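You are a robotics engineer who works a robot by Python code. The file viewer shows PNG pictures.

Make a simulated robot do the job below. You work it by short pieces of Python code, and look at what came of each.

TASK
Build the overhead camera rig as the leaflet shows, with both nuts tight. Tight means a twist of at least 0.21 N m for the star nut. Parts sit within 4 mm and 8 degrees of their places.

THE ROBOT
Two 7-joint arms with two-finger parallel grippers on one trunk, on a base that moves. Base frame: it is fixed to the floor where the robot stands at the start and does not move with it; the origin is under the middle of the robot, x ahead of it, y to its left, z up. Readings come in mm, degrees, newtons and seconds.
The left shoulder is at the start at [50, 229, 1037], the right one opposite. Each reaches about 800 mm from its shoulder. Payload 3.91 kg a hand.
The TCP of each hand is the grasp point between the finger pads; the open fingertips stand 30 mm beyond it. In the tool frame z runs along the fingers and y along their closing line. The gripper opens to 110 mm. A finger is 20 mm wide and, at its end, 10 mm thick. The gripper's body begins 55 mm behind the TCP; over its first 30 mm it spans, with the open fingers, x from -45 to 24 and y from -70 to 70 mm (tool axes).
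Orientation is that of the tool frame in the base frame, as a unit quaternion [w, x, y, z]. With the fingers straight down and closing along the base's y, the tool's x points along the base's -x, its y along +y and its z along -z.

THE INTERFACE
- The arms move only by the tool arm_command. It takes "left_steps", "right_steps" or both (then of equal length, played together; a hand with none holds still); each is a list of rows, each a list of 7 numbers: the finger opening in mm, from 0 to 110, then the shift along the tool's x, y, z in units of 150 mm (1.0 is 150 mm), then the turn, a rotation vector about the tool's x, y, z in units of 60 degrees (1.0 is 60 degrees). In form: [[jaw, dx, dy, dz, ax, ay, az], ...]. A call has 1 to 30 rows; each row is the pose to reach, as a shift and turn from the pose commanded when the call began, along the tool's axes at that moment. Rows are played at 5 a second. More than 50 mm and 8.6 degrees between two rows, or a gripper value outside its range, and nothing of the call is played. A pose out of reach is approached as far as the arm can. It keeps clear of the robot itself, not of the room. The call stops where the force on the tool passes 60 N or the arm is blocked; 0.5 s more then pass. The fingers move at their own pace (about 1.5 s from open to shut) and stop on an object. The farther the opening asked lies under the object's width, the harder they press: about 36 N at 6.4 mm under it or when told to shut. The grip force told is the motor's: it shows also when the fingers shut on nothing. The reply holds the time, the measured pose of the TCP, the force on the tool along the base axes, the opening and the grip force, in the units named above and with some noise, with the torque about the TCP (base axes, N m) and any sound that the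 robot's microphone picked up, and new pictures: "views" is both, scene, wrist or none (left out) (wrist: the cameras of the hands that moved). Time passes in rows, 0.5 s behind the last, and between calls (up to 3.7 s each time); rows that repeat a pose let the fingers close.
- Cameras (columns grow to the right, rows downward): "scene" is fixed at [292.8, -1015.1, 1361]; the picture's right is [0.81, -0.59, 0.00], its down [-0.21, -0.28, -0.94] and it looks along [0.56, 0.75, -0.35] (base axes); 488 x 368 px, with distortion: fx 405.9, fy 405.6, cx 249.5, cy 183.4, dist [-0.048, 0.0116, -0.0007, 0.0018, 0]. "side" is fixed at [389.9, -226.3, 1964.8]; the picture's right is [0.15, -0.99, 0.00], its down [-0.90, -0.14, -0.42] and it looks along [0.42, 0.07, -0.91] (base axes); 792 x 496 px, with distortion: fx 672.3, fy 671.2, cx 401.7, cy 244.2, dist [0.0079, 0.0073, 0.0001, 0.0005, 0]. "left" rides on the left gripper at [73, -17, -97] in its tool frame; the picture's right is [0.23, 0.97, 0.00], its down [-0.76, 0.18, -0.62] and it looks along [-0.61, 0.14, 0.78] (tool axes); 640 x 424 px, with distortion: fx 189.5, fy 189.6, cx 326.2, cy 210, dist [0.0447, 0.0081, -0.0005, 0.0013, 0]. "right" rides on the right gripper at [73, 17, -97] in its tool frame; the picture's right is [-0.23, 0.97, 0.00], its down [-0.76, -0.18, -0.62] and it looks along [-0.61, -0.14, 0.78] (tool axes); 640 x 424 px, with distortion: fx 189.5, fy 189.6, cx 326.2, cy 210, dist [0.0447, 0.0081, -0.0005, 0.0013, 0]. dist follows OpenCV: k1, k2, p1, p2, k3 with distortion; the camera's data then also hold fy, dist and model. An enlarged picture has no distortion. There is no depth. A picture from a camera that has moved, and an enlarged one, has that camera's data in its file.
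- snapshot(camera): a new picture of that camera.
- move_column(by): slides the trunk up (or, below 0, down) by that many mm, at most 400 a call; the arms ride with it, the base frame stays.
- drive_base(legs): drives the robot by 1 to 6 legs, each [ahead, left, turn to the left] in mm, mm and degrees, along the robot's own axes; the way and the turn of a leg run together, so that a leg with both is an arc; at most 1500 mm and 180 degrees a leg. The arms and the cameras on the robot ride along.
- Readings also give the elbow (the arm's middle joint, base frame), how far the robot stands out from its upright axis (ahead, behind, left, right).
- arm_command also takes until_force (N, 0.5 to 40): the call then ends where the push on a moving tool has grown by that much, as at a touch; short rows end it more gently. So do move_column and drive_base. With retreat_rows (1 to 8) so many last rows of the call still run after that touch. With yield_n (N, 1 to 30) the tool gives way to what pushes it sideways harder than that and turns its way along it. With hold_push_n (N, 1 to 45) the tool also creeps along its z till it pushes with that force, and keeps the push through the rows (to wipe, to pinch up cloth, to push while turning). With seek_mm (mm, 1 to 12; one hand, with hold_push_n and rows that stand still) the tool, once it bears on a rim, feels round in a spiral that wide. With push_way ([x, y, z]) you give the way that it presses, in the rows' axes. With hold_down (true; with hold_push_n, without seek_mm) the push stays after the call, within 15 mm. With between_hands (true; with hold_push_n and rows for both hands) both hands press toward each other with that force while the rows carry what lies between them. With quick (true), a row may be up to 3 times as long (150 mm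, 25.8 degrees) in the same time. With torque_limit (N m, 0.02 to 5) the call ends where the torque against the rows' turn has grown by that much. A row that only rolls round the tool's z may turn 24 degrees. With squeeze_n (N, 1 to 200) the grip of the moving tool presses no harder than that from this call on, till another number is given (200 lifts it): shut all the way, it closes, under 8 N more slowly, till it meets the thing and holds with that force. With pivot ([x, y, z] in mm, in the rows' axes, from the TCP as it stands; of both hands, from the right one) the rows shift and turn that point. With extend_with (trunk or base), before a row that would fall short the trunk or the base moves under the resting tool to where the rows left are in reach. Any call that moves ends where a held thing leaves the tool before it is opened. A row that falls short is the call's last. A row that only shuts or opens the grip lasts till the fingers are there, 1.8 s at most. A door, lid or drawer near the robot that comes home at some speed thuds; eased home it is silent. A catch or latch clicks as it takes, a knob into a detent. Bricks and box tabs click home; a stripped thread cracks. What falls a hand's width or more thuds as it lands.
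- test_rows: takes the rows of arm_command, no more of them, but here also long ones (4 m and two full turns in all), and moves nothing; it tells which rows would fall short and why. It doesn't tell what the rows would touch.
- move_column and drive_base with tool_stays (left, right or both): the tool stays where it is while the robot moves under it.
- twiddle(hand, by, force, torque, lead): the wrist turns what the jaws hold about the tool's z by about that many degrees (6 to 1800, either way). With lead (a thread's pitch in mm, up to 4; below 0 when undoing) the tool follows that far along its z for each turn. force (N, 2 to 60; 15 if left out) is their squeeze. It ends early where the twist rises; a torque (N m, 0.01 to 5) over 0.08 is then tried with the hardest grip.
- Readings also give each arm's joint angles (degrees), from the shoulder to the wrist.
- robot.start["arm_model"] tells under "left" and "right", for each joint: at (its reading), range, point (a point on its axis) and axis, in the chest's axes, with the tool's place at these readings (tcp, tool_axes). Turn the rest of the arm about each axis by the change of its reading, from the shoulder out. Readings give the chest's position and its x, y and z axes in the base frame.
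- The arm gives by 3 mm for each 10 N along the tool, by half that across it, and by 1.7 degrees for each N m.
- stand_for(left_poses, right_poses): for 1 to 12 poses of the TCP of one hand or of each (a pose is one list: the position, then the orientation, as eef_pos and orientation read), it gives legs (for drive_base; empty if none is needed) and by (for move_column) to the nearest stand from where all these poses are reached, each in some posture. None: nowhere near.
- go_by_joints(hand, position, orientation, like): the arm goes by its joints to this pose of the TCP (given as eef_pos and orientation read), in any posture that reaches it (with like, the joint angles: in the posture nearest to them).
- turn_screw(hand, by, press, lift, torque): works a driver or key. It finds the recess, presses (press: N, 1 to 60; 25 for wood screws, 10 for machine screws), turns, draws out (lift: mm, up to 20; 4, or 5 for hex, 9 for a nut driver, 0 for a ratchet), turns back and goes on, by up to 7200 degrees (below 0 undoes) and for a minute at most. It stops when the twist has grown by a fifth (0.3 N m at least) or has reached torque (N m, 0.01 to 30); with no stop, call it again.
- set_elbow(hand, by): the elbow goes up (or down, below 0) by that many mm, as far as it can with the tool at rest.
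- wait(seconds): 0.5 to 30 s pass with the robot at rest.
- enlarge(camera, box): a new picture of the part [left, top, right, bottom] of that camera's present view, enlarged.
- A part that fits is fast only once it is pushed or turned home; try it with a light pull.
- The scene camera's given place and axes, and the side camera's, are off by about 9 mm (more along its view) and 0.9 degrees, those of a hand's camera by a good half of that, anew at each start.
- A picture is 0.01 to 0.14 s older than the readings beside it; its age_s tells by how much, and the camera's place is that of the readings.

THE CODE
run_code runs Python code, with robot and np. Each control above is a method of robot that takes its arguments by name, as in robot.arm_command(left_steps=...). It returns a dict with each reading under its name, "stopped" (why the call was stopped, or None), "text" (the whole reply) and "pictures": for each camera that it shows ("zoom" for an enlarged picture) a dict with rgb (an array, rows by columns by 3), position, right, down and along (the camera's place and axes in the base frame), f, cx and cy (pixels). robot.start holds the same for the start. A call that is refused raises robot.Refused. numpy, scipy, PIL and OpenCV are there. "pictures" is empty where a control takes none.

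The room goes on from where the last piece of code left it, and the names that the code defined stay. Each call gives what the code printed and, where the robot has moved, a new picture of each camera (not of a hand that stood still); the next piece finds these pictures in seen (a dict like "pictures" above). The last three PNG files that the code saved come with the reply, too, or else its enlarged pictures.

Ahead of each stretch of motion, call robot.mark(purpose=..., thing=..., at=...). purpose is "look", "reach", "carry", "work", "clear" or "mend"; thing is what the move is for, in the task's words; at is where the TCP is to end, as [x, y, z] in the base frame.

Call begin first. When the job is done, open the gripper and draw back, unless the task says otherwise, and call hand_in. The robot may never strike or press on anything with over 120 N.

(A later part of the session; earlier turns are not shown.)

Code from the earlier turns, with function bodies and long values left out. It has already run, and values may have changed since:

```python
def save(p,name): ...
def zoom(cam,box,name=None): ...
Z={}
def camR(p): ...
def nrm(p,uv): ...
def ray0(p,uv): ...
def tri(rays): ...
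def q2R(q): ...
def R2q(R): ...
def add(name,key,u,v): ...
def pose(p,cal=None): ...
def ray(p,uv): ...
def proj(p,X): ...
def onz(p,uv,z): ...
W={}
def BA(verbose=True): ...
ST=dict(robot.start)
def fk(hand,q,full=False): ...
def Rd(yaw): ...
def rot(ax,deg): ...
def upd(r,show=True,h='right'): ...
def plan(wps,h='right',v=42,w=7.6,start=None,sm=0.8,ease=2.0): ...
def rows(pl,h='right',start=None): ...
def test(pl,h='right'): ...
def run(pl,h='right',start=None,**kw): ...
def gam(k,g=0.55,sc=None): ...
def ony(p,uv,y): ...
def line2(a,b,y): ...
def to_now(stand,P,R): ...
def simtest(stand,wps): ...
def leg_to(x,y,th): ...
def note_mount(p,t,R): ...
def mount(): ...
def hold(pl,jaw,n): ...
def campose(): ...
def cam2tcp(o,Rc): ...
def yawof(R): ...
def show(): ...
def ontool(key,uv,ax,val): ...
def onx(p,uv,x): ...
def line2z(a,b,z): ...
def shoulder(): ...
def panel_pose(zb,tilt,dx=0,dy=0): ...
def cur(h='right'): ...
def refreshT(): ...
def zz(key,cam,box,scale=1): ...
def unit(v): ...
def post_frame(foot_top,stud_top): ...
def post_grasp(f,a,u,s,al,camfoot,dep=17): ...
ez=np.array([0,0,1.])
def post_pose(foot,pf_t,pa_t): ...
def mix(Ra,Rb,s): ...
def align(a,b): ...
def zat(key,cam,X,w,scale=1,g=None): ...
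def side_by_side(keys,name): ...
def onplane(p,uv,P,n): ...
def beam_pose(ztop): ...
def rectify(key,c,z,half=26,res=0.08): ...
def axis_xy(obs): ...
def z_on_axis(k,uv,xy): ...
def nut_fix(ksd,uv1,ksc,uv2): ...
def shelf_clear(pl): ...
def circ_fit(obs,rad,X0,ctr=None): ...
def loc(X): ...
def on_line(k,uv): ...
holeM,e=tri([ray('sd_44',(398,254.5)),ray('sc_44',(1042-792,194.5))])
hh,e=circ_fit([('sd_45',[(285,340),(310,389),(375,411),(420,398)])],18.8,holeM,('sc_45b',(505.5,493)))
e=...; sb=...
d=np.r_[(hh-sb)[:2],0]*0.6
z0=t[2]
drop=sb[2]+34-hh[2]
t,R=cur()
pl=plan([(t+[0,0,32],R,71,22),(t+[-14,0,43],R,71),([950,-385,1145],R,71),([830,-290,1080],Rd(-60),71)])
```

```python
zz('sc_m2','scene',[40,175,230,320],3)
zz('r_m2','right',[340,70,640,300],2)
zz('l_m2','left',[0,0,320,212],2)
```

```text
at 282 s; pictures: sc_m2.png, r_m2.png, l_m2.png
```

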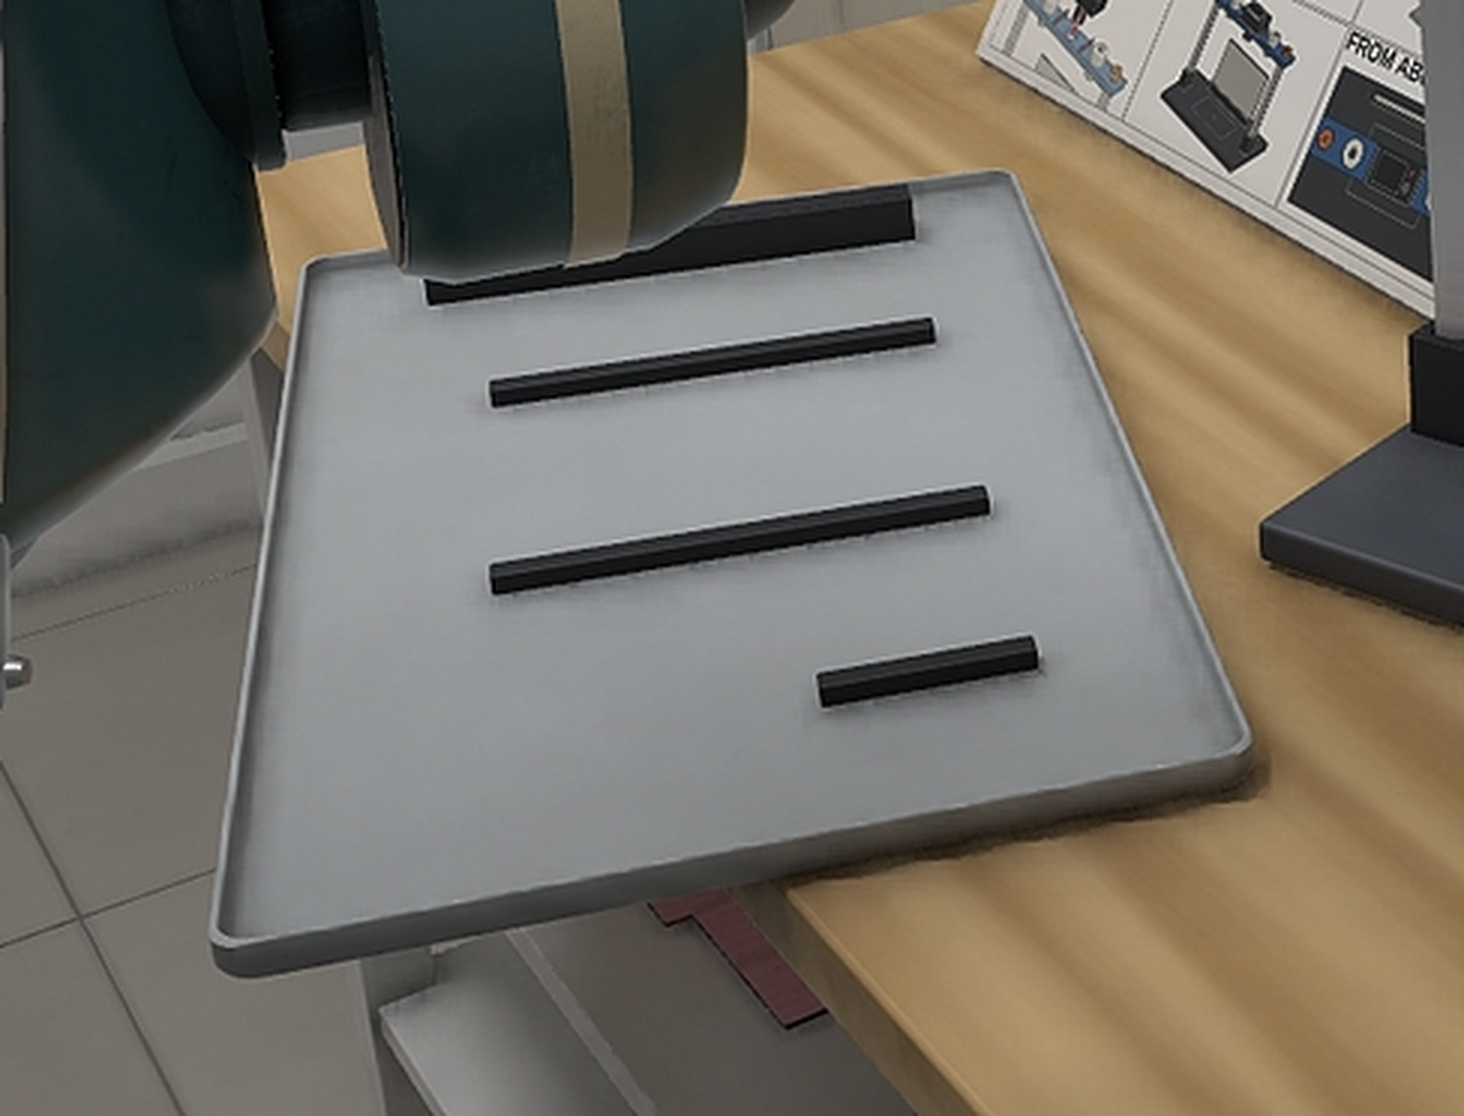

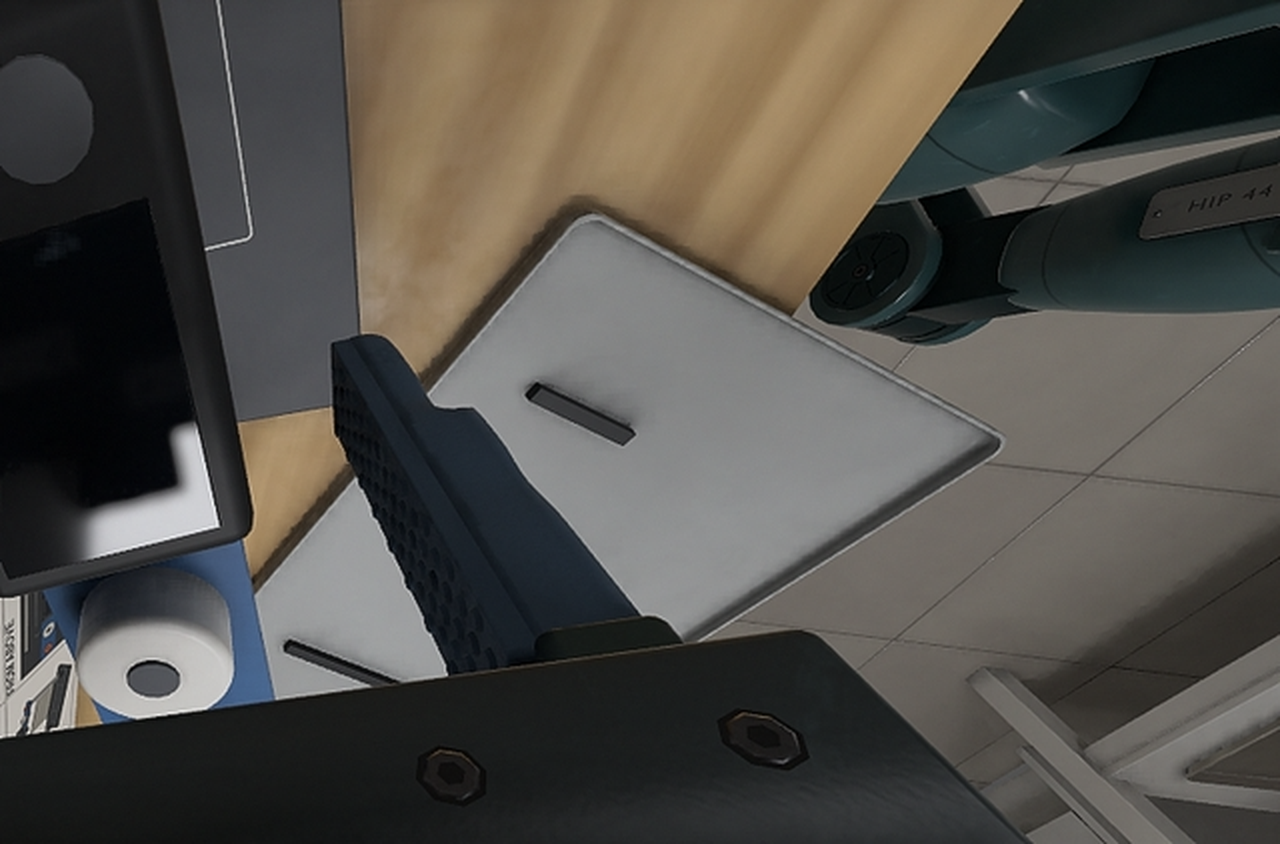

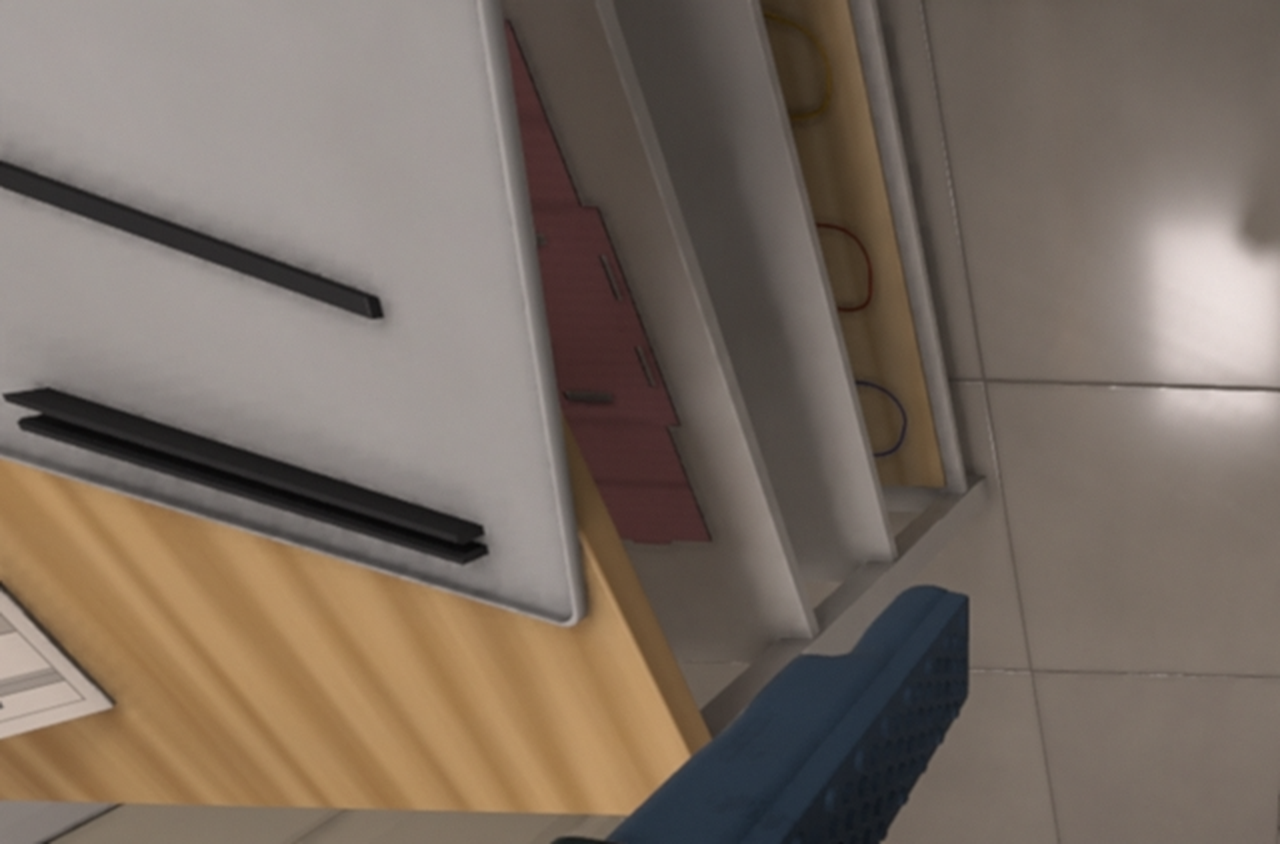

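```python
pts={'cross':((710,578),(692,770)),'rNL':((528,747),(464,771)),'rNR':((965,661),(820,882)),'rFL':((461,497),(587,676)),'rFR':((886,417),(923,770)),'nutL':((284,337),(337,108)),'lampL':((514,287),(478,121)),'beamNL':((217,464),(251,156)),'bNL':((250,943),(180,757)),'bNR':((1303,731),(1047,1047))}
M={}
for k,(a,b) in pts.items():
    X,e=tri([ray('sd_m1',a),ray('sc_m1',b)]); M[k]=X
    print(k,np.round(X,1),np.round(e,2))
for k,(a,b) in {'FL':((460,60),(1010,172)),'FR':((1412,525),(1250,742)),'NL':((88,615),(305,263))}.items():
    X,e=tri([ray('sd_m2',a),ray('sc_m2',b)]); print('tray',k,np.round(X,1),np.round(e,2), np.round(onz('sd_m2',a,834),1), np.round(onz('sc_m2',b,834),1))
print('NR',np.round(onz('sc_m2',(213,940),834),1))
for k,a in {'FL':(455,461),'FR':(980,553),'NR':(930,886),'NL':(348,770)}.items():
    print('orig',k,np.round(onz('sd_all',a,834),1))
show()
print({k:np.round(v,1).tolist() for k,v in W.items()})
```

```text
cross [ 911.4 -338.8  839.5] [0. 0.]
rNL [ 837.5 -281.8  839.1] [0.2 0.2]
rNR [ 893.6 -430.9  838.7] [0.2 0.2]
rFL [ 930.6 -247.4  838.5] [0.5 0.5]
rFR [ 985.4 -396.7  839.6] [0.1 0.1]
nutL [ 847.9 -186.5 1096.6] [0. 0.]
lampL [ 871.8 -249.2 1100.5] [0. 0.]
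beamNL [ 814.3 -172.8 1079.2] [0.6 0.6]
bNL [ 753.5 -196.1  836.3] [0.8 0.8]
bNR [ 885.9 -549.9  835.4] [0.4 0.4]
tray FL [833.9 155.9 832.6] [0.3 0.3] [833.1 155.5 834. ] [832.9 153.  834. ]
tray FR [ 681.1 -310.4  835.5] [0.2 0.2] [ 681.4 -310.5  834. ] [ 682.5 -308.4  834. ]
tray NL [554.4 247.  833.8] [1.3 1.3] [555.7 246.7 834. ] [552.9 246.6 834. ]
NR [ 401.3 -215.7  834. ]
orig FL [882.6 182.2 834. ]
orig FR [ 865.1 -308.7  834. ]
orig NR [ 569.4 -297.7  834. ]
orig NL [588.6 195.8 834. ]
TCP [ 883.  -322.4 1125. ] yaw -71.47 z [0.1096, 0.0281, -0.9936] gap 72.5
{'cross': [1042.5, -407.4, 838.3], 'rFL': [1090.3, -326.9, 838.3], 'rNL': [991.7, -328.3, 838.3], 'rNR': [994.7, -487.8, 838.3], 'rFR': [1093.8, -486.0, 838.3], 'sL_FL': [1056.3, -224.6, 877.9], 'sL_FR': [1057.3, -259.3, 878.0], 'sL_NL': [1022.3, -225.4, 877.9], 'sL_NR': [1023.1, -259.9, 878.0], 'sR_FL': [1062.6, -554.5, 877.9], 'sR_FR': [1063.3, -589.0, 877.9], 'sR_NL': [1028.2, -555.3, 877.8], 'sR_NR': [1029.0, -589.4, 878.0], 'sL_bNL': [1022.2, -225.5, 838.3], 'sL_bNR': [1023.1, -259.9, 838.3], 'sR_bNL': [1028.2, -555.4, 838.3], 'sR_bNR': [1029.0, -589.5, 838.4], 'lampL': [829.0, 18.3, 872.4], 'lampR': [834.6, -155.9, 872.3], 'nutL': [848.5, 107.2, 840.2], 'red': [794.9, 115.2, 892.4], 'grey': [797.9, 94.4, 892.4], 'panF': [834.1, 152.0, 953.2], 'panN': [635.4, 159.7, 953.2], 'bhL': [665.5, 73.5, 845.8], 'bhR': [652.5, -255.9, 839.7], 'bFR': [679.4, -282.0, 841.9], 'bNR': [624.3, -279.7, 835.9], 'bFL': [694.2, 97.3, 848.6], 'bNL': [639.2, 99.7, 842.9], 'pF_FL': [779.8, -22.0, 851.8], 'pF_NL': [760.6, -23.9, 851.8], 'pF_FR': [799.8, -249.2, 851.9], 'pF_NR': [780.6, -250.7, 851.8], 'pN_FL': [744.7, -7.6, 858.3], 'pN_NL': [725.0, -6.9, 858.0], 'pN_FR': [733.9, -234.5, 844.2], 'pN_NR': [714.4, -234.3, 844.1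], 'leafTL': [1048.2, 327.2, 1086.4], 'leafTR': [1055.2, -89.8, 1086.2], 'tabFR': [1170.8, -701.8, 818.4], 'tabNL': [532.8, 403.7, 818.4], 'wFL': [1130.3, -305.9, 857.5], 'wNL': [1112.8, -306.0, 857.5], 'wbNL': [1112.5, -306.3, 838.2], 'wFR': [1134.3, -505.6, 857.5], 'wNR': [1116.6, -505.9, 857.5], 'wbNR': [1116.5, -506.1, 838.3], 'nutR': [849.8, -99.7, 840.2], 'p6L': [976.6, -279.5, 902.2], 'p6R': [980.6, -479.0, 902.3], 'rail6': [926.2, -404.0, 1083.4]}
at 282 s; pictures: none, as the robot has not moved
```

```python
zz('sd_n0','side',[0,0,792,496],1)
zz('sc_n0','scene',[0,0,488,368],1)
zz('r_n0','right',[0,0,640,424],1)
```

```text
at 282 s; pictures: sd_n0.png, sc_n0.png, r_n0.png
```

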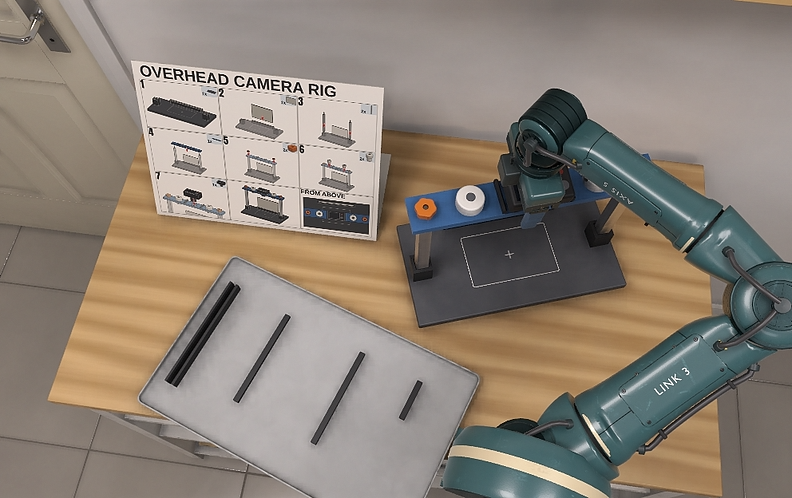

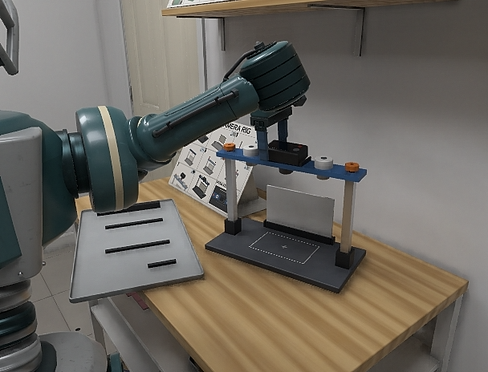

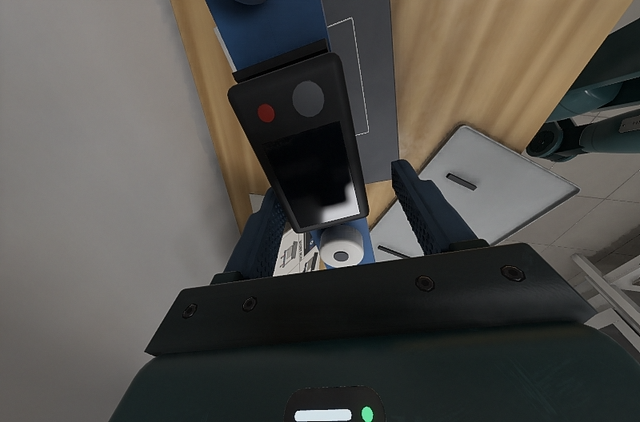

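```python
P,R=cur()
ex=np.array([np.cos(np.radians(20.6)),np.sin(np.radians(20.6)),0])
P1=P+14*ex+np.array([0,0,4])
robot.mark(purpose='mend',thing='camera (free the finger that caught it)',at=(P1+np.array([0,0,45])).tolist())
pl=[(P+(P1-P)*s,R,110) for s in (0.2,0.55,0.85,1.0)]
r=run(pl)
print(r['text'])
```

```text
time_s: 283.6 | right_eef_pos: [893.2, -321.9, 1128.1] | right_orientation: [-0.031, 0.808, -0.588, 0.034] | right_ft_force: [0.3, 0.6, -0.1] | right_wrist_torque: [0.0, 0.03, 0.0] | right_finger_gap: 110.0 | right_finger_force: 0.0 | right_joint angles: [56.4, 135.3, -55.0, 103.7, -69.1, 90.1, 128.0] | right_elbow: [693.9, -562.6, 1288.9] | right joints allow a turn about the tool's z of: [50.0, -300.0] | trunk travel left (down, up): [-385.0, 118.0] | robot x, y, heading: [261.3, -363.1, 79.6] | stands out: [479.0, 295.0, 496.0, 678.0] | chest position: [263.9, -361.3, 1165.8] | stops so far: 2, the hardest at 76 N
time_s: 283.6
left_eef_pos: [134.6, 101.6, 1197.7]
left_orientation: [0.0, -0.64, 0.769, 0.0]
left_ft_force: [0.5, -0.5, 0.5]
left_wrist_torque: [0.01, -0.03, 0.02]
left_finger_gap: 109.8
left_finger_force: 0.1
left_joint angles: [111.5, 43.5, -77.8, 94.8, -70.6, 114.8, -122.7]
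left_elbow: [-110.6, -16.1, 1257.0]
right_eef_pos: [893.2, -321.9, 1128.1]
right_orientation: [-0.031, 0.808, -0.588, 0.034]
right_ft_force: [0.3, 0.6, -0.1]
right_wrist_torque: [0.0, 0.03, 0.0]
right_finger_gap: 110.0
right_finger_force: 0.0
right_joint angles: [56.4, 135.3, -55.0, 103.7, -69.1, 90.1, 128.0]
right_elbow: [693.9, -562.6, 1288.9]
right joints allow a turn about the tool's z of: [50.0, -300.0]
trunk travel left (down, up): [-385.0, 118.0]
robot x, y, heading: [261.3, -363.1, 79.6]
stands out: [479.0, 295.0, 496.0, 678.0]
chest position: [263.9, -361.3, 1165.8]
chest axes: [[0.1815, 0.9834, 0.0], [-0.9834, 0.1815, 0.0], [0.0, 0.0, 1.0]]
stops so far: 2, the hardest at 76 N
at 284 s; pictures: scene, right, side
```

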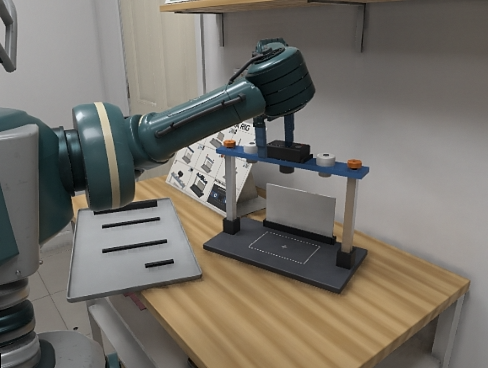

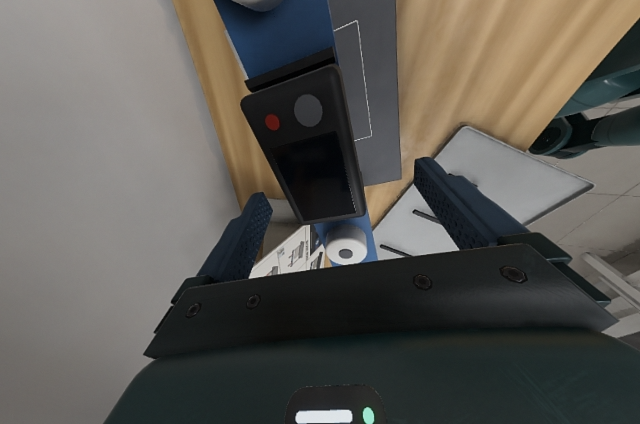

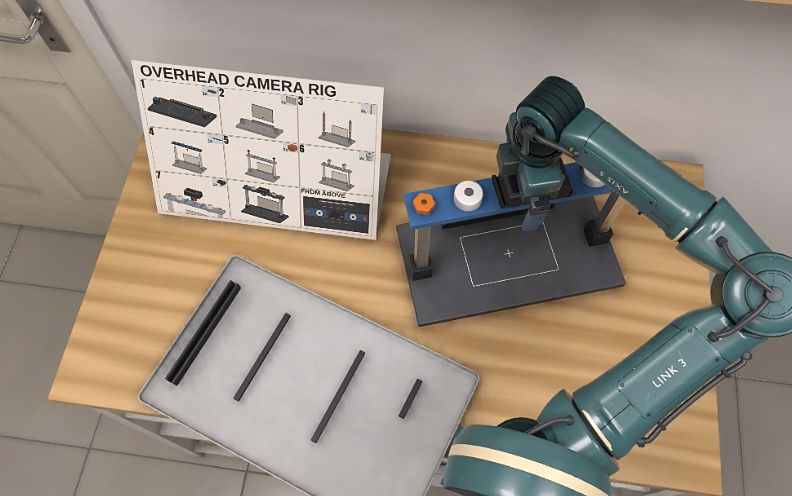

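```python
zat('sd_n1','side',[860,-260,930],200,1.5)
zat('sc_n1','scene',[860,-260,950],190,2.5)
print(Z['sd_n1']['rgb'].shape,Z['sc_n1']['rgb'].shape)
for k in M: print(k,np.round(proj('sd_n1',M[k])),np.round(proj('sc_n1',M[k])))
```

```text
Traceback (most recent call last):
  File "code98", line 1, in <module>
    zat('sd_n1','side',[860,-260,930],200,1.5)
    ~~~^^^^^^^^^^^^^^^^^^^^^^^^^^^^^^^^^^^^^^^
  File "code50", line 14, in zat
    z=zz(key,cam,[int(u-w/2),int(v-h/2),int(u+w/2),int(v+h/2)],scale)
  File "code38", line 6, in zz
    z=_zz(key,cam,box,scale); z['cam']=cam
  File "code5", line 5, in zz
    if scale!=1: im=im.resize((im.width*scale,im.height*scale),Image.LANCZOS)
                    ~~~~~~~~~^^^^^^^^^^^^^^^^^^^^^^^^^^^^^^^^^^^^^^^^^^^^^^^^
TypeError: 'float' object cannot be interpreted as an integer
at 284 s; pictures: 470_zoom.png
```

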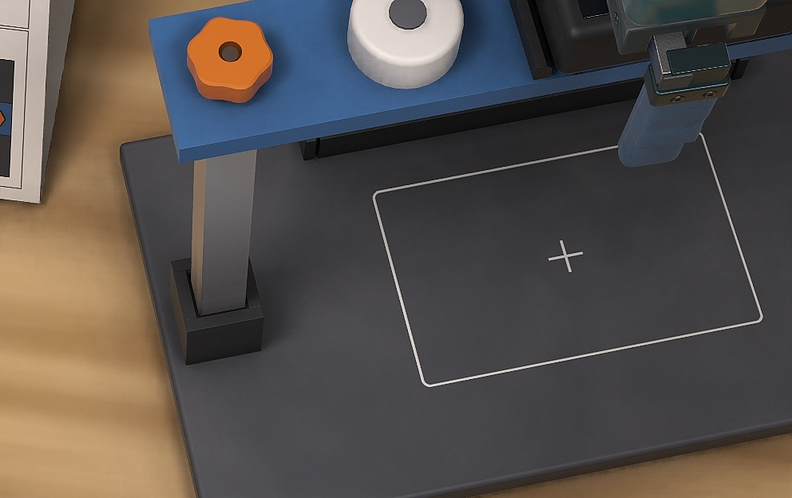

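```python
zz('sd_n1','side',[380,170,640,333],2)
zz('sc_n1','scene',[180,130,400,296],3)
print(Z['sd_n1']['rgb'].shape,Z['sc_n1']['rgb'].shape)
for k in M: print(k,np.round(proj('sd_n1',M[k])),np.round(proj('sc_n1',M[k])))
```

```text
(498, 792, 3) (372, 488, 3)
cross [[785. 508.]] [[690. 776.]]
rNL [[568. 710.]] [[452. 777.]]
rNR [[1090.  607.]] [[823. 893.]]
rFL [[488. 410.]] [[580. 678.]]
rFR [[995. 315.]] [[931. 776.]]
nutL [[276. 220.]] [[320.  86.]]
lampL [[550. 160.]] [[467.  99.]]
beamNL [[197. 370.]] [[229. 136.]]
bNL [[236. 942.]] [[154. 763.]]
bNR [[1493.  692.]] [[1062. 1064.]]
at 284 s; pictures: sd_n1.png, sc_n1.png
```

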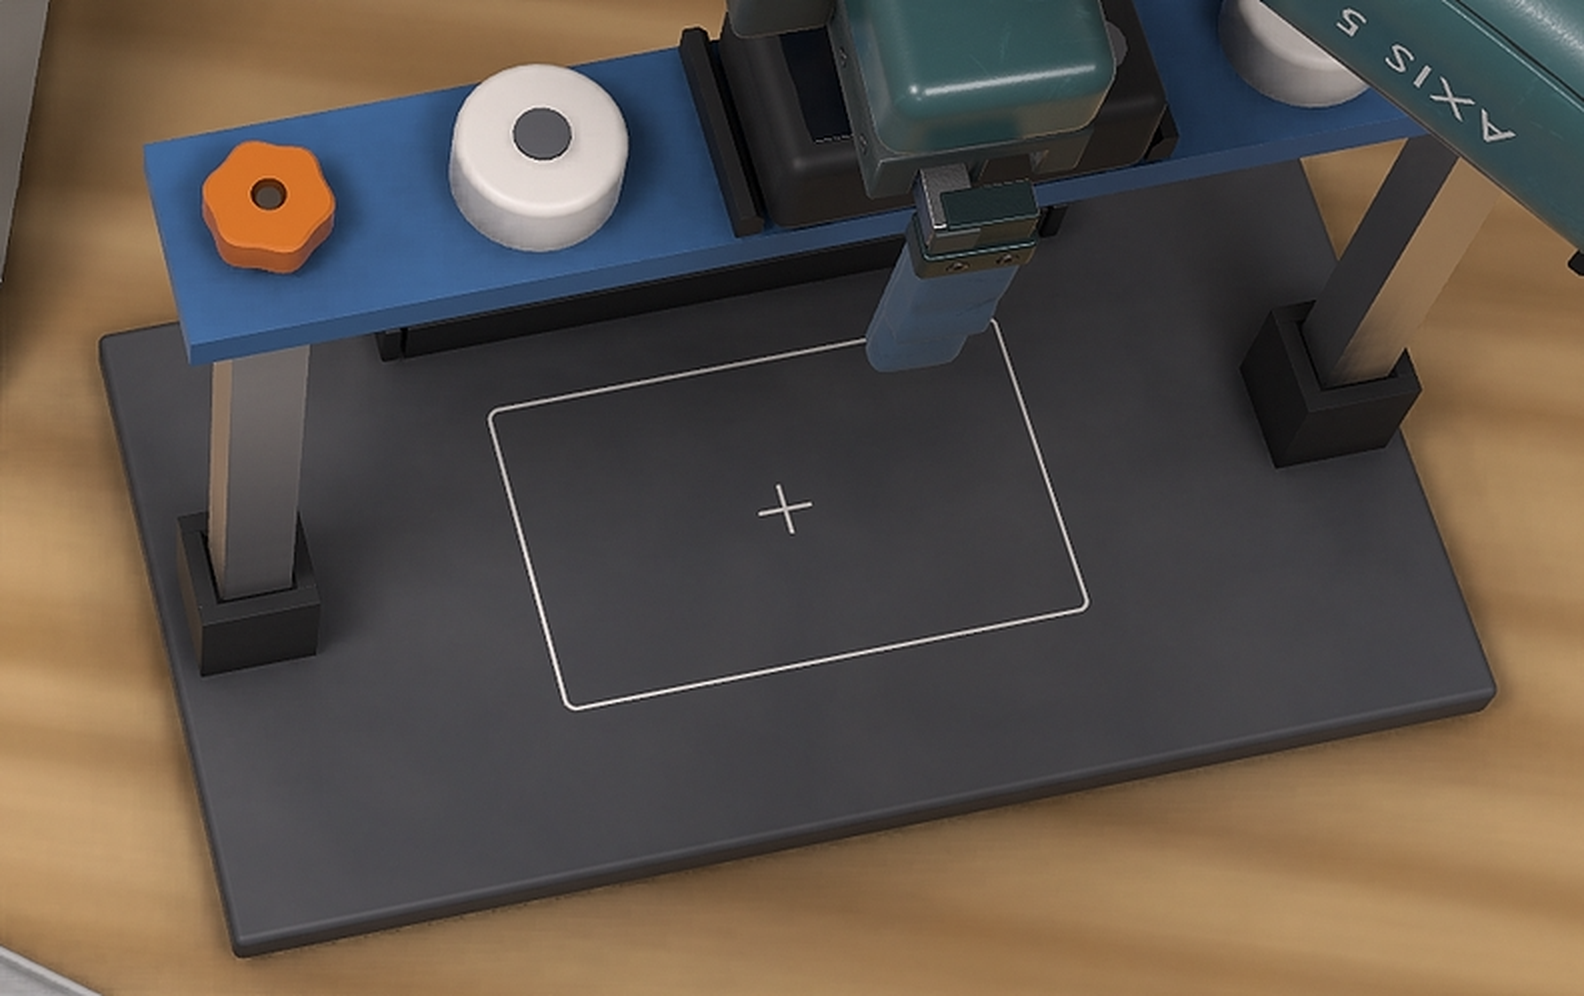

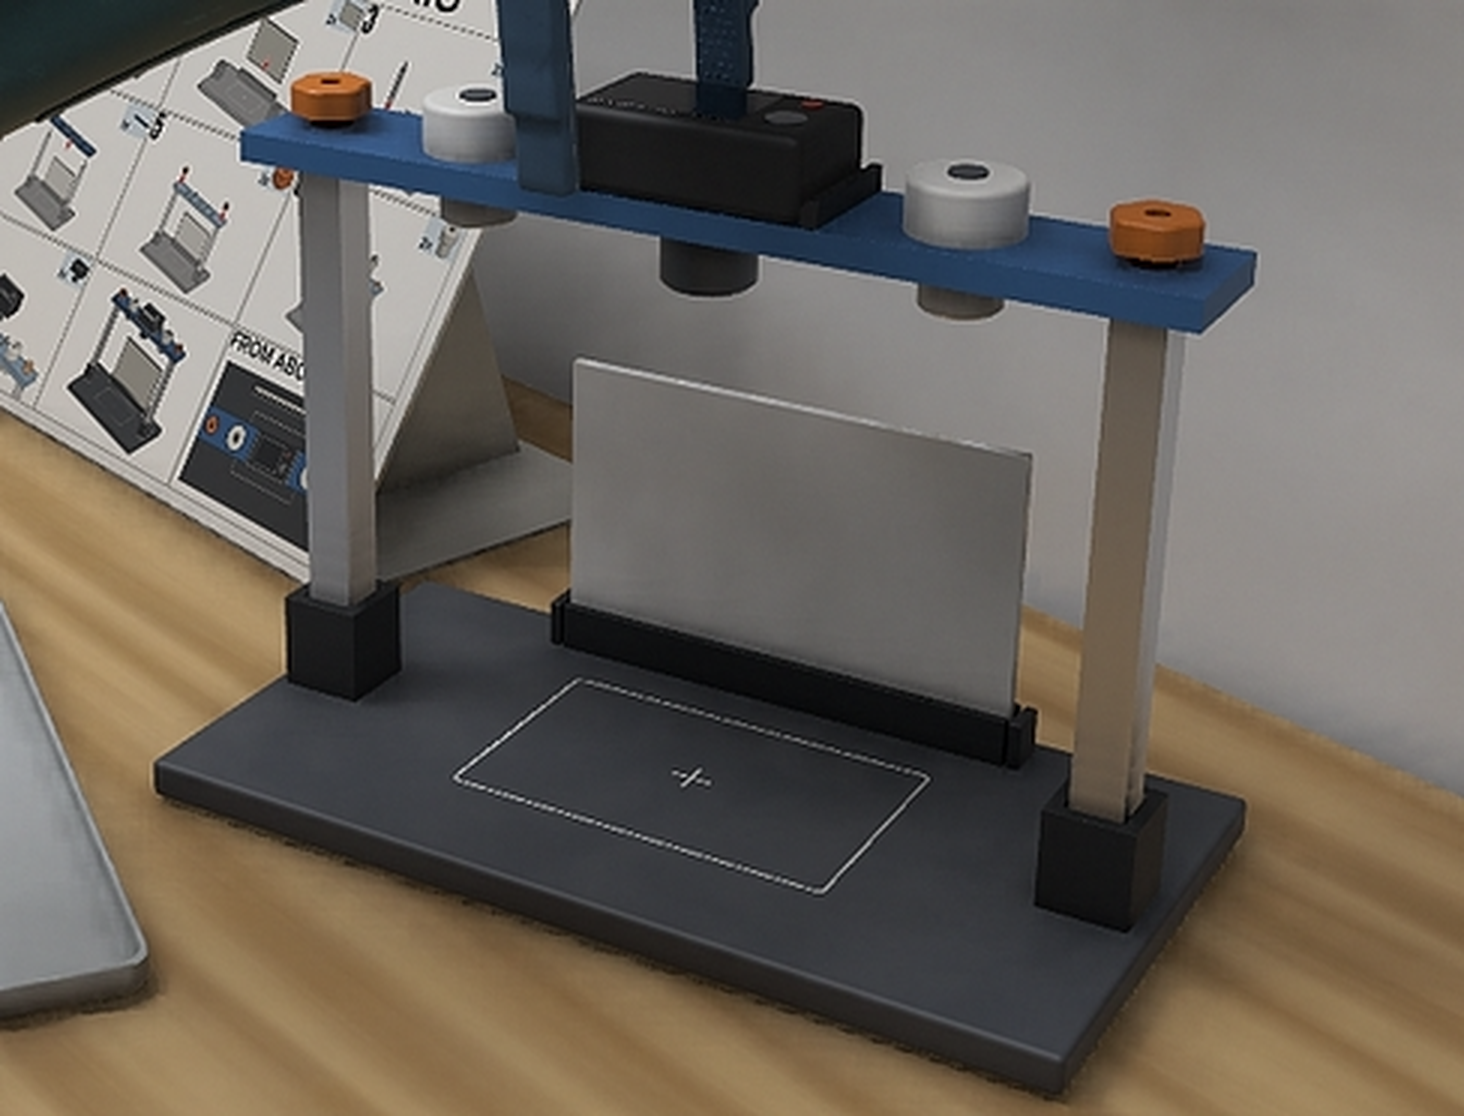

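```python
pts={'cross':((785,509),(691,777)),'nutL':((267,194),(331,81)),'lampL':((542,133),(477,95)),'beamNL':((189,344),(241,133)),'bNL':((234,942),(154,764)),'bNR':((1495,692),(1062,1063)),
'sLNL':((199,622),(286,599)),'sLNR':((320,601),(356,617)),'sRNL':((1296,409),(1040,811)),'sRNR':((1421,389),(1136,834))}
N={}
for k,(a,b) in pts.items():
    X,e=tri([ray('sd_n1',a),ray('sc_n1',b)]); N[k]=X
d=N['sLNL']-N['sRNR']; yaw=np.degrees(np.arctan2(d[1],d[0]))-90; d=N['bNL']-N['bNR']; print(yaw,np.degrees(np.arctan2(d[1],d[0]))-90)
def Rz(a): return rot([0,0,1],a)
c0=N['cross'].copy(); yaw0=20.55
for k,X in N.items(): 
    q=Rz(yaw0).T@(X-c0); print(k,np.round(X,1),np.round(q[:2],1))
print('FL',np.round(Rz(yaw0).T@(onz('sd_n1',(99,335),836)-c0),1),'FR',np.round(Rz(yaw0).T@(onz('sc_n1',(1247,800),836)-c0),1))
print('nutR',np.round(Rz(yaw0).T@(onz('sc_n1',(1158,213),1096.4)-c0),1),'lampR',np.round(Rz(yaw0).T@(onz('sc_n1',(968,172),1100.3)-c0),1))
print('bottom NR',np.round(onx('sc_n1',(1060,1097),N['bNR'][0]),1),'bottom NL',np.round(onx('sc_n1',(156,795),N['bNL'][0]),1))
```

```text
20.262676980540277 20.420504453527116
cross [ 911.4 -339.   839.1] [0. 0.]
nutL [ 854.8 -183.6 1096.6] [  1.6 165.3]
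lampL [ 878.8 -246.3 1100.3] [ 2.  98.2]
beamNL [ 821.4 -170.  1078.6] [-25.  189.9]
bNL [ 753.6 -195.5  835.6] [-97.4 189.8]
bNR [ 885.7 -550.2  836.2] [ -98.2 -188.8]
sLNL [ 833.2 -173.   876.2] [-15.  182.9]
sLNR [ 844.9 -206.4  877.1] [-15.7 147.5]
sRNL [ 949.6 -480.3  875.2] [ -13.9 -145.7]
sRNR [ 959.5 -515.2  878.7] [ -16.8 -181.8]
FL [100.2 188.9  -3.1] FR [ 101.7 -188.7   -3.1]
nutR [   3.  -164.1  257.3] lampR [  2.4 -97.9 261.2]
bottom NR [ 885.7 -550.6  823.2] bottom NL [ 753.6 -195.8  821.7]
at 284 s; pictures: none, as the robot has not moved
```

```python
C0=np.array([912.7,-338.0,0]); Y0=20.4; C1=np.array([1042.6,-407.2,0]); Y1=1.05
RIGB={'base':([-100,-190,818],[100,190,838.3]),'sL':([-17.5,147.5,838],[17.5,182.5,878]),'sR':([-17.5,-182.5,838],[17.5,-147.5,878]),'pL':([-10,155,878],[10,175,1070]),'pR':([-10,-175,878],[10,-155,1070]),
'bar':([-28,-191,1067],[28,191,1080]),'nL':([-18,147,1080],[18,183,1097]),'nR':([-18,-183,1080],[18,-147,1097]),'lL':([-25,73,1050],[25,123,1101]),'lR':([-25,-123,1050],[25,-73,1101]),'cam':([-27,-56,1040],[27,56,1111]),'panel':([70,-105,838],[92,105,968])}
def boxpts(lo,hi,n=6):
    g=[np.linspace(a,b,max(2,int((b-a)/n)+1)) for a,b in zip(lo,hi)]
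    G=np.array(np.meshgrid(*g)).reshape(3,-1).T
    return G[np.any(np.isclose(G,lo)|np.isclose(G,hi),axis=1)]
def handpts(j):
    H={'fA':np.r_[boxpts([-10,j/2,0],[10,j/2+10,30],4),boxpts([-12,j/2,-55],[12,j/2+16,0])],'fB':np.r_[boxpts([-10,-j/2-10,0],[10,-j/2,30],4),boxpts([-12,-j/2-16,-55],[12,-j/2,0])],
       'body':np.r_[boxpts([-45,-72,-85],[24,72,-55],10),boxpts([-45,-45,-150],[45,45,-85],10)],'hcam':boxpts([24,-25,-125],[97,45,-75],10)}
    u=np.random.RandomState(0).randn(200,3); H['wrist']=u/np.linalg.norm(u,axis=1)[:,None]*70+[0,0,-190]
    return H
def rigclear(p,R,j,C,Y,skip=()):
    best=(1e9,)
    for hn,Hp in handpts(j).items():
        Q=((Hp@R.T+p)-C)@Rz(Y)
        for bn,(lo,hi) in RIGB.items():
            if (hn,bn) in skip: continue
            d=np.linalg.norm(np.maximum(0,np.maximum(np.array(lo)-Q,Q-np.array(hi))),axis=1).min()
            if d<best[0]: best=(round(d,1),hn,bn)
    return best
def tilt_fwd(yaw,t):
    R=Rd(yaw); return R@rot([0,1,0],t)
TILT=25
def pushpose(C,Y,back=0,zlow=822.0):
    R=tilt_fwd(Y-45,TILT); f=Rz(Y-45)@np.array([1,0,0.])
    mid=C+Rz(Y)@np.array([-100+55/2**.5,190-55/2**.5,0])
    p=mid-R@np.array([10,0,30])-back*f; p[2]=zlow-(R@np.array([-10,0,30]))[2]
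    return p,R
pp,Rp=pushpose(C0,Y0); print(np.round(pp,1),np.round(Rp,2))
P,R=cur()
up=P+np.array([0,0,48]); pl1=plan([(up,R,110)],v=30,ease=1.5)
a,_=pushpose(C0,Y0,85); a1=a.copy(); a1[2]=1176
b,_=pushpose(C0,Y0,75); b[2]=925
c,_=pushpose(C0,Y0,15,zlow=826)
pl2=plan([(a1,mix(R,Rp,0.75),110),(b,Rp,110),(c,Rp,110,25)],start=(up,R))
pl=pl1+pl2
for p_,R_,j_ in pl: print(np.round(p_),rigclear(p_,R_,j_,C0,Y0))
test(pl); print(shelf_clear(pl))
print(rigclear(pp,Rp,110,C0,Y0,skip=(('fA','base'),('fB','base'))))
def screw(Ca,Ya,Cb,Yb,s):
    A=Rz(Yb-Ya)[:2,:2]; pole=np.linalg.solve(np.eye(2)-A,Cb[:2]-A@Ca[:2]); pole=np.r_[pole,0]
    return pole+Rz((Yb-Ya)*s)@(Ca-pole), Ya+(Yb-Ya)*s
plp=[pushpose(*screw(C0,Y0,C1,Y1,s))+(110,) for s in np.linspace(0,1,6)]
test(pl+plp)
```

```text
[ 783.  -208.6  853.4] [[ 0.8 -0.4  0.4]
 [-0.4 -0.9 -0.2]
 [ 0.4  0.  -0.9]]
[ 893. -322. 1135.] (np.float64(17.4), 'fB', 'cam')
[ 893. -322. 1152.] (np.float64(24.0), 'fB', 'cam')
[ 893. -322. 1170.] (np.float64(38.3), 'fB', 'cam')
[ 893. -322. 1176.] (np.float64(44.1), 'fB', 'cam')
[ 886. -316. 1176.] (np.float64(42.2), 'fB', 'cam')
[ 862. -297. 1176.] (np.float64(40.8), 'fB', 'cam')
[ 831. -272. 1176.] (np.float64(49.8), 'fB', 'lL')
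[ 799. -247. 1176.] (np.float64(52.5), 'fB', 'lL')
[ 768. -222. 1176.] (np.float64(55.8), 'fB', 'nL')
[ 738. -199. 1174.] (np.float64(67.6), 'fB', 'nL')
[ 716. -181. 1162.] (np.float64(81.2), 'fB', 'nL')
[ 709. -175. 1133.] (np.float64(75.2), 'fB', 'bar')
[ 709. -175. 1094.] (np.float64(70.5), 'fB', 'bar')
[ 710. -175. 1054.] (np.float64(78.6), 'fB', 'bar')
[ 712. -176. 1014.] (np.float64(63.4), 'hcam', 'bar')
[ 713. -177.  975.] (np.float64(46.0), 'hcam', 'bar')
[ 718. -179.  939.] (np.float64(46.4), 'hcam', 'bar')
[ 727. -183.  913.] (np.float64(47.4), 'hcam', 'bar')
[ 741. -189.  893.] (np.float64(42.1), 'hcam', 'pL')
[ 755. -196.  875.] (np.float64(26.0), 'fB', 'base')
[ 766. -201.  862.] (np.float64(13.4), 'fA', 'base')
[ 769. -202.  857.] (np.float64(10.6), 'fA', 'base')
22 rows: every row is in reach
51.2
(np.float64(11.2), 'fB', 'sL')
28 rows: every row is in reach
at 284 s; pictures: scene, side
```

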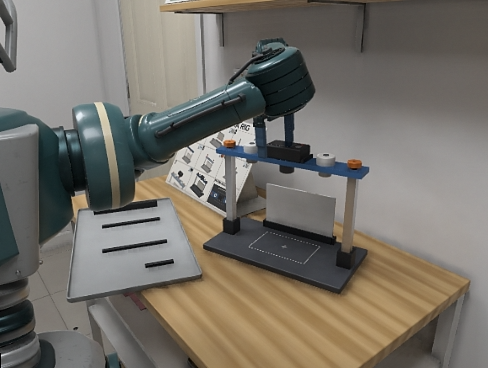

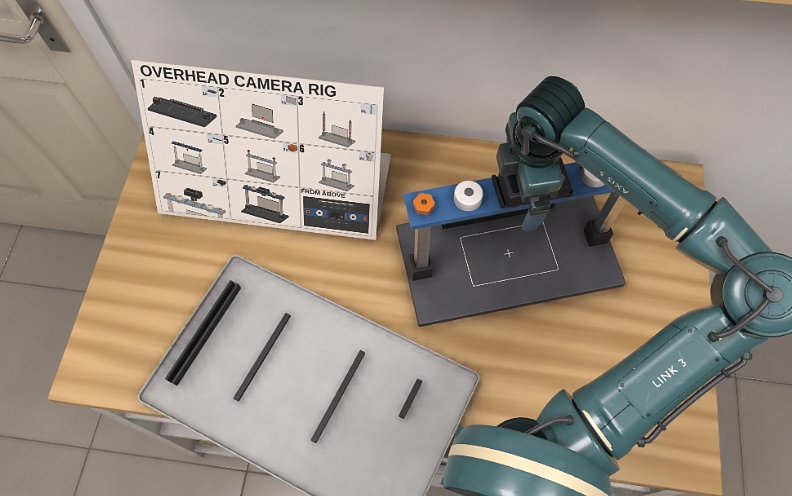

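```python
S0=shoulder(); E0=np.array(ST['right_elbow']); W0=P-190*R[:,2]
L1=np.linalg.norm(E0-S0); L2=np.linalg.norm(W0-E0); print(S0,L1,L2)
def ptclear(Q,C,Y):
    Q=(np.atleast_2d(Q)-C)@Rz(Y)
    return min(np.linalg.norm(np.maximum(0,np.maximum(np.array(lo)-Q,Q-np.array(hi))),axis=1).min() for lo,hi in RIGB.values())
def elbows(S,Wp,angs):
    d=np.linalg.norm(Wp-S); u=(Wp-S)/d; a=(L1**2-L2**2+d*d)/(2*d); r=np.sqrt(max(L1**2-a*a,0))
    rt=unit(np.cross(u,ez)); upv=np.cross(rt,u)
    return [S+a*u+r*(np.cos(t)*rt+np.sin(t)*upv) for t in np.radians(angs)]
for dz in (0,50,80,115):
    out=[]
    for p_,R_,j_ in pl2[4::2]+[plp[0]]:
        Wp=p_-190*R_[:,2]; Es=elbows(S0+dz*ez,Wp,np.arange(-30,91,10))
        out.append((int(min(ptclear(E,C0,Y0) for E in Es)),int(min(ptclear(np.linspace(E,Wp,10),C0,Y0) for E in Es))))
    print(dz,out,shelf_clear([(P+dz*ez,R,110)]))
```

```text
[ 498.2 -353.7 1165.8] 311.6157239280618 301.5045863837613
0 [(114, 114), (78, 78), (76, 76), (94, 94), (99, 99), (108, 108), (114, 107), (122, 100)] 85.2
50 [(128, 128), (92, 92), (91, 91), (108, 108), (110, 110), (116, 114), (120, 106), (127, 97)] 50.1
80 [(139, 139), (102, 102), (104, 104), (119, 119), (119, 119), (124, 118), (126, 105), (132, 95)] 36.4
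115 [(155, 155), (118, 118), (121, 121), (134, 134), (131, 131), (134, 123), (135, 105), (140, 94)] 31.9
at 284 s; pictures: none, as the robot has not moved
```

```python
r=upd(robot.move_column(by=60))
P,R=cur(); show()
if P[2]>1178 and not r['stopped']:
    robot.mark(purpose='mend',thing='camera rig base (push it back to its place)',at=c.tolist())
    a1[2]=1172
    pl2=plan([(a1,mix(R,Rp,0.75),110),(b,Rp,110),(c,Rp,110,25)])
    print([rigclear(p_,R_,j_,C0,Y0)[0] for p_,R_,j_ in pl2])
    if test(pl2).startswith('every'):
        r=run(pl2); show()
```

```text
time_s: 284.9 | right_eef_pos: [894.1, -320.8, 1187.9] | right_orientation: [-0.031, 0.808, -0.588, 0.034] | right_ft_force: [1.0, 0.5, 0.7] | right_wrist_torque: [-0.01, 0.03, -0.02] | right_finger_gap: 110.0 | right_finger_force: 0.0 | right_joint angles: [56.4, 135.2, -55.1, 103.7, -69.1, 90.0, 128.0] | right_elbow: [693.0, -559.4, 1347.4] | trunk travel left (down, up): [-445.0, 58.0] | robot x, y, heading: [261.3, -363.1, 79.6] | stands out: [479.0, 295.0, 496.0, 678.0] | chest position: [263.8, -361.8, 1225.5] | stops so far: 2, the hardest at 76 N
TCP [ 893.9 -320.8 1187.5] yaw -72.14 z [0.0905, 0.0105, -0.9958] gap 110.0
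[np.float64(52.6), np.float64(49.5), np.float64(56.0), np.float64(56.0), np.float64(56.5), np.float64(65.9), np.float64(79.3), np.float64(74.1), np.float64(70.5), np.float64(79.3), np.float64(62.4), np.float64(45.9), np.float64(46.6), np.float64(47.4), np.float64(42.0), np.float64(25.8), np.float64(13.4), np.float64(10.6)]
18 rows: every row is in reach
time_s: 288.8 | right_eef_pos: [770.6, -202.4, 858.1] | right_orientation: [0.045, 0.954, -0.209, 0.211] | right_ft_force: [0.3, 0.3, 0.5] | right_wrist_torque: [0.07, 0.02, 0.04] | right_finger_gap: 110.0 | right_finger_force: 0.1 | right_joint angles: [-53.5, 105.1, 3.1, 121.2, -125.3, 65.3, 161.1] | right_elbow: [807.5, -332.9, 1254.6] | right joints allow a turn about the tool's z of: [10.0, -360.0] | trunk travel left (down, up): [-445.0, 58.0] | robot x, y, heading: [261.3, -363.1, 79.6] | stands out: [479.0, 295.0, 496.0, 598.0] | chest position: [264.9, -363.5, 1224.9] | stops so far: 2, the hardest at 76 N
TCP [ 770.7 -201.9  858. ] yaw -24.76 z [0.3838, -0.1739, -0.9069] gap 110.0
at 289 s; pictures: scene, right, left, side
```

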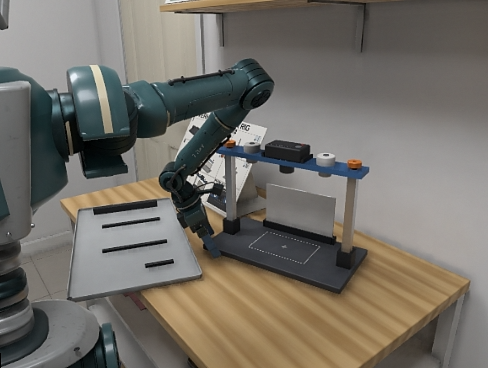

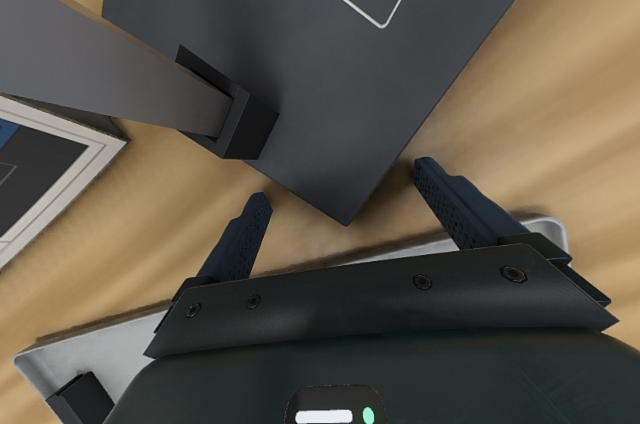

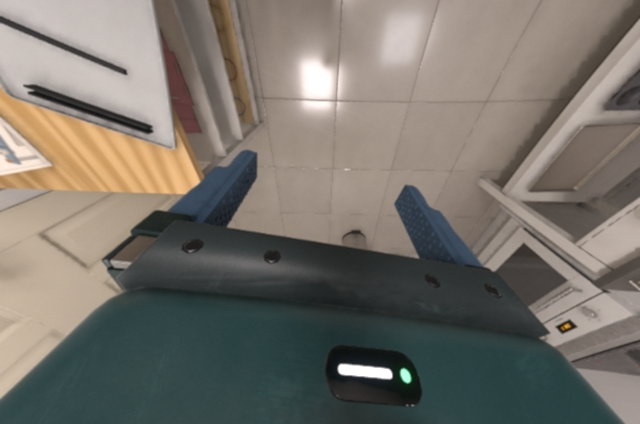

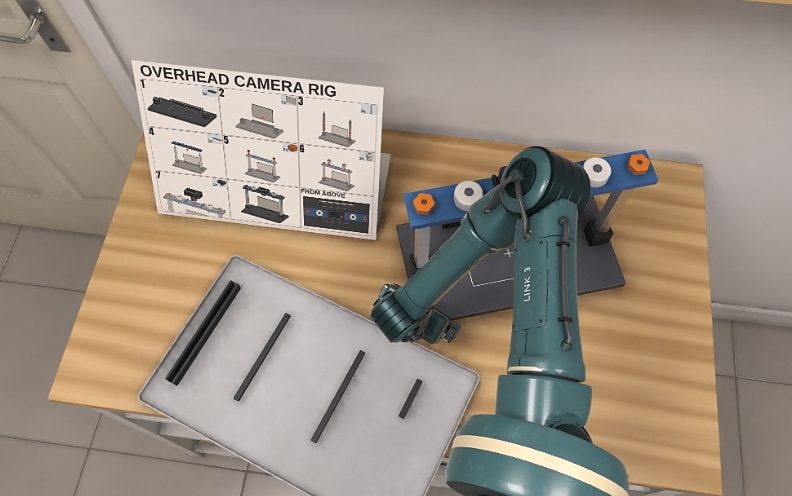

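```python
P,R=cur()
z=zat('sc_p0','scene',[770,-250,835],82,2,0.7)
for x in (-10,10):
    for y in (55,65):
        X=P+R@np.array([x,y,30]); print(np.round(X,1),np.round(proj('sc_p0',X)))
def pushplan(back0=15,over=2.5,n=14):
    wps=[pushpose(C0,Y0,3)+(110,12)]
    for s in np.linspace(0,1,8)[1:]:
        wps.append(pushpose(*screw(C0,Y0,C1,Y1,s),back=-over*s)+(110,12))
    return plan(wps,sm=0.5)
plp=pushplan(); print(len(plp)); test(plp)
for p_,R_,j_ in plp: print(np.round(p_,1),end=' ')
```

```text
[ 751.  -253.3  826.4] [[429. 450.]]
[ 746.9 -262.4  826.4] [[435. 474.]]
[ 767.5 -260.9  834.8] [[512. 406.]]
[ 763.3 -270.   834.8] [[519. 429.]]
19
19 rows: every row is in reach
[ 773.1 -203.2  856.9] [ 780.7 -206.5  854.3] [ 792.  -208.3  853.4] [ 803.7 -209.3  853.4] [ 815.5 -210.4  853.4] [ 827.3 -211.5  853.4] [ 839.  -212.8  853.4] [ 850.7 -214.4  853.4] [ 862.4 -216.2  853.4] [ 874.  -218.3  853.4] [ 885.6 -220.7  853.4] [ 897.1 -223.3  853.4] [ 908.6 -226.1  853.4] [ 920.  -229.2  853.4] [ 931.3 -232.5  853.4] [ 942.6 -236.1  853.4] [ 953.7 -240.   853.4] [ 962.1 -242.9  853.4] [ 964.9 -243.9  853.4]
at 289 s; pictures: scene, side, sc_p0.png
```

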